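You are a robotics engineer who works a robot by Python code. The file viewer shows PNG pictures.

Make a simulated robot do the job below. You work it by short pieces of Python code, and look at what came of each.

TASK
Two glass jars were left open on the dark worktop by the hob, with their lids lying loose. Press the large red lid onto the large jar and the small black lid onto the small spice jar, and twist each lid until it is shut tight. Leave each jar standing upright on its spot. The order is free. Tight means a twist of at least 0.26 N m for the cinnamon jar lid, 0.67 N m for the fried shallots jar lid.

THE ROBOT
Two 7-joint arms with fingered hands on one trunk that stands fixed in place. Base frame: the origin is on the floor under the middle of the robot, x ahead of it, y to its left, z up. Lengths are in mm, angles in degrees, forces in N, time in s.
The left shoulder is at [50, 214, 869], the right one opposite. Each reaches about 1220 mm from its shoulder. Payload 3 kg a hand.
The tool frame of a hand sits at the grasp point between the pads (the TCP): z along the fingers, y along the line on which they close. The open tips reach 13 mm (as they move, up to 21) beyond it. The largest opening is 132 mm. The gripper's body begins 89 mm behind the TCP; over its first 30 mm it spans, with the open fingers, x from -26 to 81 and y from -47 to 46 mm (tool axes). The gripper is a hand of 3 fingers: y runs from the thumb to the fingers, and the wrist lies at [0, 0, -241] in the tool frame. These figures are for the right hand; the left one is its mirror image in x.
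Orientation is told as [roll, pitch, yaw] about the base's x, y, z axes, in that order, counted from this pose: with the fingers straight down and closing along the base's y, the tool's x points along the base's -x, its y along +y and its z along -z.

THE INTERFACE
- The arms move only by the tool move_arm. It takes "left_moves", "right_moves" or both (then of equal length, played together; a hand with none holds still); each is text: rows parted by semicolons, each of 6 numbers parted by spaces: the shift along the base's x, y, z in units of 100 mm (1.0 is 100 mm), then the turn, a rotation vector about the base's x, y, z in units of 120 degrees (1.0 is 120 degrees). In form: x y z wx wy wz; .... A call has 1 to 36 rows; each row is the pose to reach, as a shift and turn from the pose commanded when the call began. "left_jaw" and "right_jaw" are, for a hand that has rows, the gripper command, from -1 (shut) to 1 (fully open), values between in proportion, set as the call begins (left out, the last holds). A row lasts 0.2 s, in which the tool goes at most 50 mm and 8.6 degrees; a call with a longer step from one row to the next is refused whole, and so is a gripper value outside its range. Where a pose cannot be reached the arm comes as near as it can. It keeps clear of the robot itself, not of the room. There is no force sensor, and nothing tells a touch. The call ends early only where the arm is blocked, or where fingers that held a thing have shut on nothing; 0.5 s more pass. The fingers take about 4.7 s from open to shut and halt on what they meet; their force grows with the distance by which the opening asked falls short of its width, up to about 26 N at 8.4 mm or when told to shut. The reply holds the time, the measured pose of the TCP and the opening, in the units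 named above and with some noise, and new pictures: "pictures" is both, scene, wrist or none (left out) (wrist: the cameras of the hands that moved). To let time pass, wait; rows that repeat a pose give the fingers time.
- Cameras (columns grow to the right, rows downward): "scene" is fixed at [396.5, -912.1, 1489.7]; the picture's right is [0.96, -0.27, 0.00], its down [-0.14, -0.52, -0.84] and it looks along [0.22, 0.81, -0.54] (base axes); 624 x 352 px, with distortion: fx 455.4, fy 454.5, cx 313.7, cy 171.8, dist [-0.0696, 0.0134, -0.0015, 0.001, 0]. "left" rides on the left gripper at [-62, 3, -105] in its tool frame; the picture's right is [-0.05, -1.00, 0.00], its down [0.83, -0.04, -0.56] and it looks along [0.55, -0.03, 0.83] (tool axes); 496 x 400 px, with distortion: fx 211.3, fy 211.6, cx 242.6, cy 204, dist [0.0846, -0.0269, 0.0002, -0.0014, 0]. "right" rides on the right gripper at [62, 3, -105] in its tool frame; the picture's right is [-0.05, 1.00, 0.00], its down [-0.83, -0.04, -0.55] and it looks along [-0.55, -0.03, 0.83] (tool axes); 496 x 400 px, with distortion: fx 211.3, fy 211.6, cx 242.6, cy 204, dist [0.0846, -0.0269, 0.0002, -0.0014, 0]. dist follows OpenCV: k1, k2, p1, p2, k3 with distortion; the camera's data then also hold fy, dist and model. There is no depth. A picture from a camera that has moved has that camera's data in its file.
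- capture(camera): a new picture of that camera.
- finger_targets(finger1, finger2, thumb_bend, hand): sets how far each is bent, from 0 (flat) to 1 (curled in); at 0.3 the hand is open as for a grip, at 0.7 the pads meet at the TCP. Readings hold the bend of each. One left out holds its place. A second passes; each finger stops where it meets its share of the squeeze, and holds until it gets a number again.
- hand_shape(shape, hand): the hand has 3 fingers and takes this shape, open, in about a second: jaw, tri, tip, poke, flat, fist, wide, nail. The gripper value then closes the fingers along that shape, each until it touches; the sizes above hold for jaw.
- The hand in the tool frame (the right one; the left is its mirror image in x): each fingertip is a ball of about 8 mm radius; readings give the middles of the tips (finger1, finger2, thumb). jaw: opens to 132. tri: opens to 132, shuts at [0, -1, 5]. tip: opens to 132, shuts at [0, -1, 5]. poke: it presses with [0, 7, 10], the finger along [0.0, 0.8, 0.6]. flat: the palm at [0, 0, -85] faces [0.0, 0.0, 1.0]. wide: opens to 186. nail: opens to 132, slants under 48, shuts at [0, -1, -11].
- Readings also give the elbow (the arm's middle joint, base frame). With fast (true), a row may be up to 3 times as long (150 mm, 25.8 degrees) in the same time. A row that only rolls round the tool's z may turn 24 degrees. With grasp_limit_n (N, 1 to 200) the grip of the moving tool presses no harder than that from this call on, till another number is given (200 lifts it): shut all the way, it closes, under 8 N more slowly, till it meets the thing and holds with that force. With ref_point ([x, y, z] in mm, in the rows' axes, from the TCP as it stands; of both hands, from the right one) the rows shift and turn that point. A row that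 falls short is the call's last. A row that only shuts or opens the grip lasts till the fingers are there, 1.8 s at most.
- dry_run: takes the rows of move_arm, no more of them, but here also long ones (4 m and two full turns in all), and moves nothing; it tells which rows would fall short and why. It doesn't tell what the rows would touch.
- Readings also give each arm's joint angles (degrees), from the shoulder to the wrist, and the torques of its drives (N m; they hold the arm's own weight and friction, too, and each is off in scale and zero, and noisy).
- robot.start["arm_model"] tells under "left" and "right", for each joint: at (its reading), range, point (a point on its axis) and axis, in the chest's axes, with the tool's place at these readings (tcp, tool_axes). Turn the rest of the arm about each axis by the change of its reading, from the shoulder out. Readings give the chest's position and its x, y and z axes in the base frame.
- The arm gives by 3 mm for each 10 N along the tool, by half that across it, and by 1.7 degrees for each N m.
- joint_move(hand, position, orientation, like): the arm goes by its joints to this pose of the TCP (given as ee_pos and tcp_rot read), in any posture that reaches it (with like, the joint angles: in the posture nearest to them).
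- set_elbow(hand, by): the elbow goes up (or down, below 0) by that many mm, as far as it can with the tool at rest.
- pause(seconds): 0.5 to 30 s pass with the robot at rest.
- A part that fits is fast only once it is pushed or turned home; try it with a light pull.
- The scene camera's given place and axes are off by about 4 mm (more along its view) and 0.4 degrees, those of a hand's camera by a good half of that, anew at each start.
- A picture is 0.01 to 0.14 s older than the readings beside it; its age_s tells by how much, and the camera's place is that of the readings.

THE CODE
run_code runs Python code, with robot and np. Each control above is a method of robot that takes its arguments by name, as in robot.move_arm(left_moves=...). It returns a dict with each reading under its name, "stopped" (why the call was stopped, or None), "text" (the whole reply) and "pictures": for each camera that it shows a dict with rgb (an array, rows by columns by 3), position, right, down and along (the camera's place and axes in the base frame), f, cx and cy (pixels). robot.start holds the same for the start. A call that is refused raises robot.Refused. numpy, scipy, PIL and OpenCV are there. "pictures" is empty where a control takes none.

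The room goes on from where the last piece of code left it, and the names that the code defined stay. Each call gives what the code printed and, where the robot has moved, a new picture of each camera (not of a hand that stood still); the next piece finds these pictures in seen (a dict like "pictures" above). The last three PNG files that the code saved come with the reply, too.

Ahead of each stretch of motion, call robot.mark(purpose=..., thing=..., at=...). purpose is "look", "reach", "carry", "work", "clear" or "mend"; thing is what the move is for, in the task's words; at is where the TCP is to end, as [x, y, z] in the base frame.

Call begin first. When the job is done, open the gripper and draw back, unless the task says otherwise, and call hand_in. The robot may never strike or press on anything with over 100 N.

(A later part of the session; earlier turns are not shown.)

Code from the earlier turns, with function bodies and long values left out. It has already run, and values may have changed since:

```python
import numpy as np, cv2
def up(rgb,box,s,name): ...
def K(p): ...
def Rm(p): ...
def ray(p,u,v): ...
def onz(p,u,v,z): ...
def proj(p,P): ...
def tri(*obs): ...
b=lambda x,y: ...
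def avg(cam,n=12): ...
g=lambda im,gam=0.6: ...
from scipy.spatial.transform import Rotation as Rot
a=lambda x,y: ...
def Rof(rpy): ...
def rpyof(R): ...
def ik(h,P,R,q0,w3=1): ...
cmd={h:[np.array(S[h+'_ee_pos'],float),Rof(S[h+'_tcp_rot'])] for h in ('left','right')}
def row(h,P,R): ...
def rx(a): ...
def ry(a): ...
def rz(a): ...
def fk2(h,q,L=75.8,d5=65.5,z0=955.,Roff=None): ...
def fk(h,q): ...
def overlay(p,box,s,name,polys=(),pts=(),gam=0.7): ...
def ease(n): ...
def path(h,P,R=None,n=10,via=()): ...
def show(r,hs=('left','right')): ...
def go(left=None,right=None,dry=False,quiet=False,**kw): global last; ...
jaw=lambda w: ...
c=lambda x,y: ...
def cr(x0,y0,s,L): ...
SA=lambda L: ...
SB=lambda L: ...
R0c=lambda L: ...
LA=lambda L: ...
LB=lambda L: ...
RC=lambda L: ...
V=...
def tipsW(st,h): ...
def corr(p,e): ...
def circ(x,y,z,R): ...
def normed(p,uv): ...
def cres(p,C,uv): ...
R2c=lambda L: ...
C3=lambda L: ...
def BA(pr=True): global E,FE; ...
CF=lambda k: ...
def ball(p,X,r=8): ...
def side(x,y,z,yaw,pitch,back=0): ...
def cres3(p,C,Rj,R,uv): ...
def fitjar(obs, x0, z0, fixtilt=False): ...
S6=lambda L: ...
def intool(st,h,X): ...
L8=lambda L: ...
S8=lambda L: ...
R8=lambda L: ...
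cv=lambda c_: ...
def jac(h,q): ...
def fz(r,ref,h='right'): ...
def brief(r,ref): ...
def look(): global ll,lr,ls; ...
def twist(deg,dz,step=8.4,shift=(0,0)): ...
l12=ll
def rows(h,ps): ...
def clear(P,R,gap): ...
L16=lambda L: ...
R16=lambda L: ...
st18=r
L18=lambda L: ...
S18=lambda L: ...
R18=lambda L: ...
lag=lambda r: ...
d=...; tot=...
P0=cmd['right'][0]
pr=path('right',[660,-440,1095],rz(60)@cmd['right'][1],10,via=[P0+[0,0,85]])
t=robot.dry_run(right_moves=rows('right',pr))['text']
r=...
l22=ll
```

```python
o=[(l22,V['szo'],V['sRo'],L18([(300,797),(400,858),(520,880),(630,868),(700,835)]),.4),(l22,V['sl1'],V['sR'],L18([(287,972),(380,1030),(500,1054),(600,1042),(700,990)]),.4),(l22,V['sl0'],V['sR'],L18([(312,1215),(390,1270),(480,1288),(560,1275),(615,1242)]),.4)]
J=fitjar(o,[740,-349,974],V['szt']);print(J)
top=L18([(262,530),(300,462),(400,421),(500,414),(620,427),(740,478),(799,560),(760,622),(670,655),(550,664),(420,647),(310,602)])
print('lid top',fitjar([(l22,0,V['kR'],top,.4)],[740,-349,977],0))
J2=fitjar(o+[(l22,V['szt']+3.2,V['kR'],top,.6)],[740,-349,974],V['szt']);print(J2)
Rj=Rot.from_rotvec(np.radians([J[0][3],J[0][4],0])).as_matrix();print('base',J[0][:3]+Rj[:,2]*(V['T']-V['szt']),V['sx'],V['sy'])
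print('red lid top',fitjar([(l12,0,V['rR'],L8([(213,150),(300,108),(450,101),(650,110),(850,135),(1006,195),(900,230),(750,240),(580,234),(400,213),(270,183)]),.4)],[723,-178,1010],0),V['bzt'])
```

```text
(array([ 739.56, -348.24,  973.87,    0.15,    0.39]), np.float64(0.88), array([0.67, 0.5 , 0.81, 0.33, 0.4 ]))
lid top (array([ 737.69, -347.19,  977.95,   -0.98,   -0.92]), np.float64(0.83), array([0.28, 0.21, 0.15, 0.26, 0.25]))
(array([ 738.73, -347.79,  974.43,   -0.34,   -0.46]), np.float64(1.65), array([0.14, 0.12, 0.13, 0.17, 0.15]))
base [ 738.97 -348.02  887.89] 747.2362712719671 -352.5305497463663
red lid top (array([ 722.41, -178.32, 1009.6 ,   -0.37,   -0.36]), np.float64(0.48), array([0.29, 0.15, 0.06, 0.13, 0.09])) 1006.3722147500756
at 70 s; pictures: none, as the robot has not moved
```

```python
robot.mark(purpose='clear',thing='small spice jar',at=[610,-255,1010])
r=go([tuple(cmd['left'])],left_jaw=jaw(84),quiet=True);show(r,['left'])
assert r['left_finger_gap']>70
P0=cmd['left'][0]
pl=path('left',[610,-255,1010],None,10,via=[P0+[-76,48,22]]);pr=path('right',[540,-470,1170],rz(50)@cmd['right'][1],10)
t=robot.dry_run(left_moves=rows('left',pl),right_moves=rows('right',pr))['text'];print(t)
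if t.startswith('every'): r=go(pl,pr,left_jaw=1,right_jaw=1)
look()
overlay(ll,(0,0,400,220),3,'a.png',[(circ(*cv(c_)),(255,255,0)) for c_ in ('b0','s0')],gam=.6)
overlay(ls,(340,130,490,290),7,'b.png',[(circ(*cv(c_)),(255,255,0)) for c_ in ('b0','s0')],gam=.6)
```

```text
t 71.4 stopped None
left [743.0, -352.1, 923.9] [0.1, -76.2, -31.9] cmd [ 743.53 -350.87  925.23] [  0. -76. -32.] gap 83.3 bend [0.45, 0.45, 0.45]
   tips [[-12.2, 48.5, 5.4], [12.2, 50.2, 5.5], [0.0, -51.0, 4.3]]
   q [-35.4, 17.8, -8.8, 22.8, 22.3, -13.6, 87.6] tau [-0.1, -23.58, 1.05, -2.36, -0.05, -1.28, -0.06] elbow [373.0, -115.0, 1180.7]
every row is in reach
left fingertips at the last pose, as now bent (base frame): [[642.0, -218.0, 1020.0], [638.0, -215.0, 997.0], [586.0, -301.0, 1009.0]]
right fingertips at the last pose, as now bent (base frame): [[578.0, -484.0, 1163.0], [564.0, -503.0, 1164.0], [508.0, -446.0, 1165.0]]
t 73.7 stopped None
left [611.2, -254.9, 1011.9] [-0.1, -76.2, -31.9] cmd [ 610. -255. 1010.] [  0. -76. -32.] gap 131.6 bend [0.3, 0.3, 0.29]
   tips [[-11.2, 75.0, 4.5], [12.5, 74.0, 4.5], [0.7, -75.4, 3.8]]
   q [-44.0, 8.7, -8.4, 33.0, 18.7, -17.2, 98.1] tau [-0.26, -16.37, -0.03, -1.17, 0.22, -1.31, -0.11] elbow [250.4, -59.1, 1290.0]
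right [541.4, -470.2, 1168.1] [-0.1, 0.3, -127.1] cmd [ 540. -470. 1170.] [   0.    0. -127.] gap 132.1 bend [0.3, 0.3, 0.29]
   tips [[11.7, 74.3, 4.3], [-12.3, 73.7, 5.3], [-0.3, -74.9, 4.4]]
   q [17.8, 8.5, 5.5, 11.4, -10.1, 36.1, 11.4] tau [0.12, -15.02, -2.23, -3.49, -0.12, -0.35, -0.03] elbow [312.1, -361.9, 1447.9]
at 74 s; pictures: scene, right, left, a.png, b.png
```

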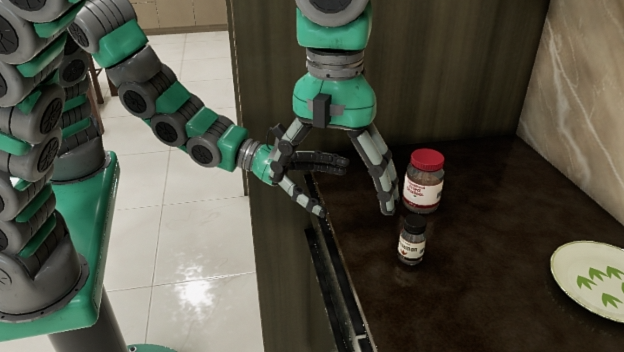

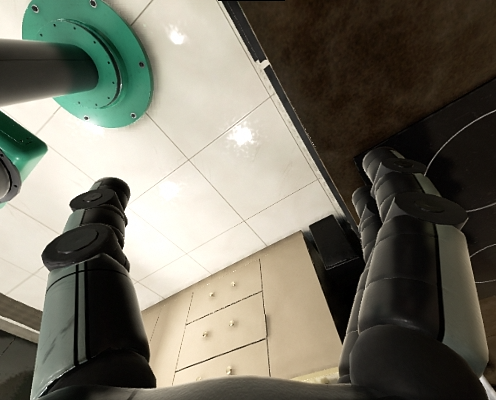

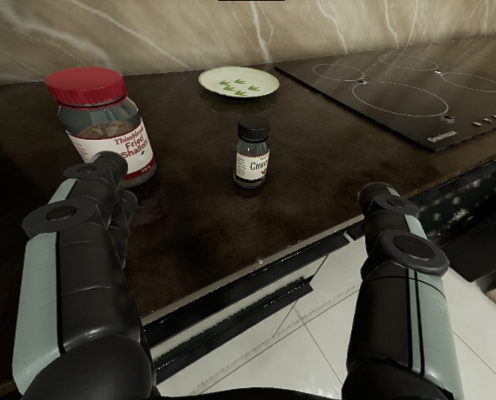

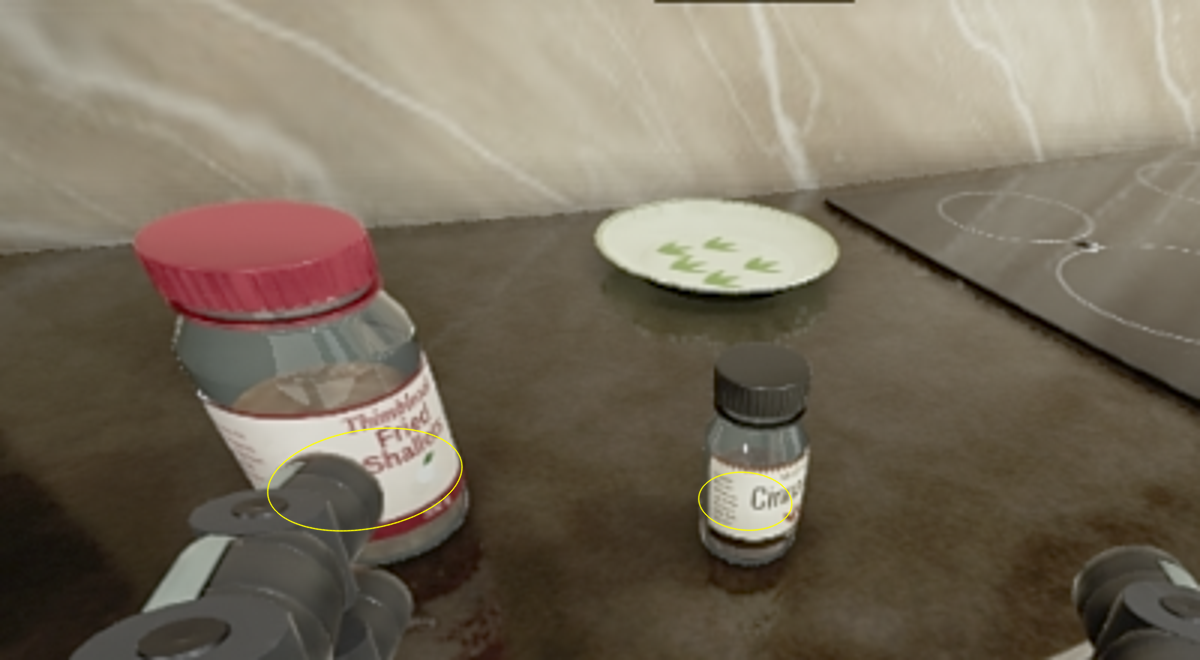

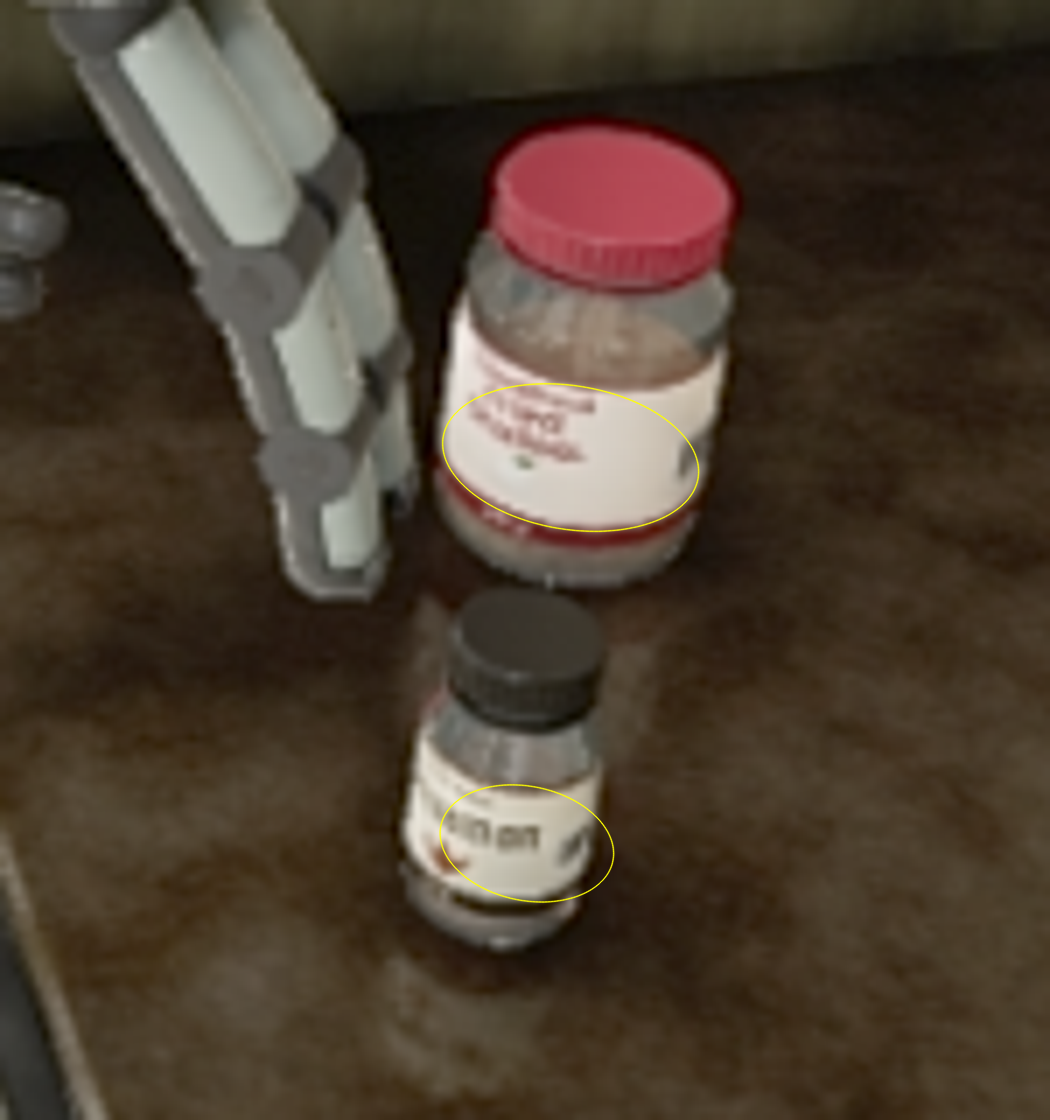

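Request:
hand_in()

```text
Handed in.
```

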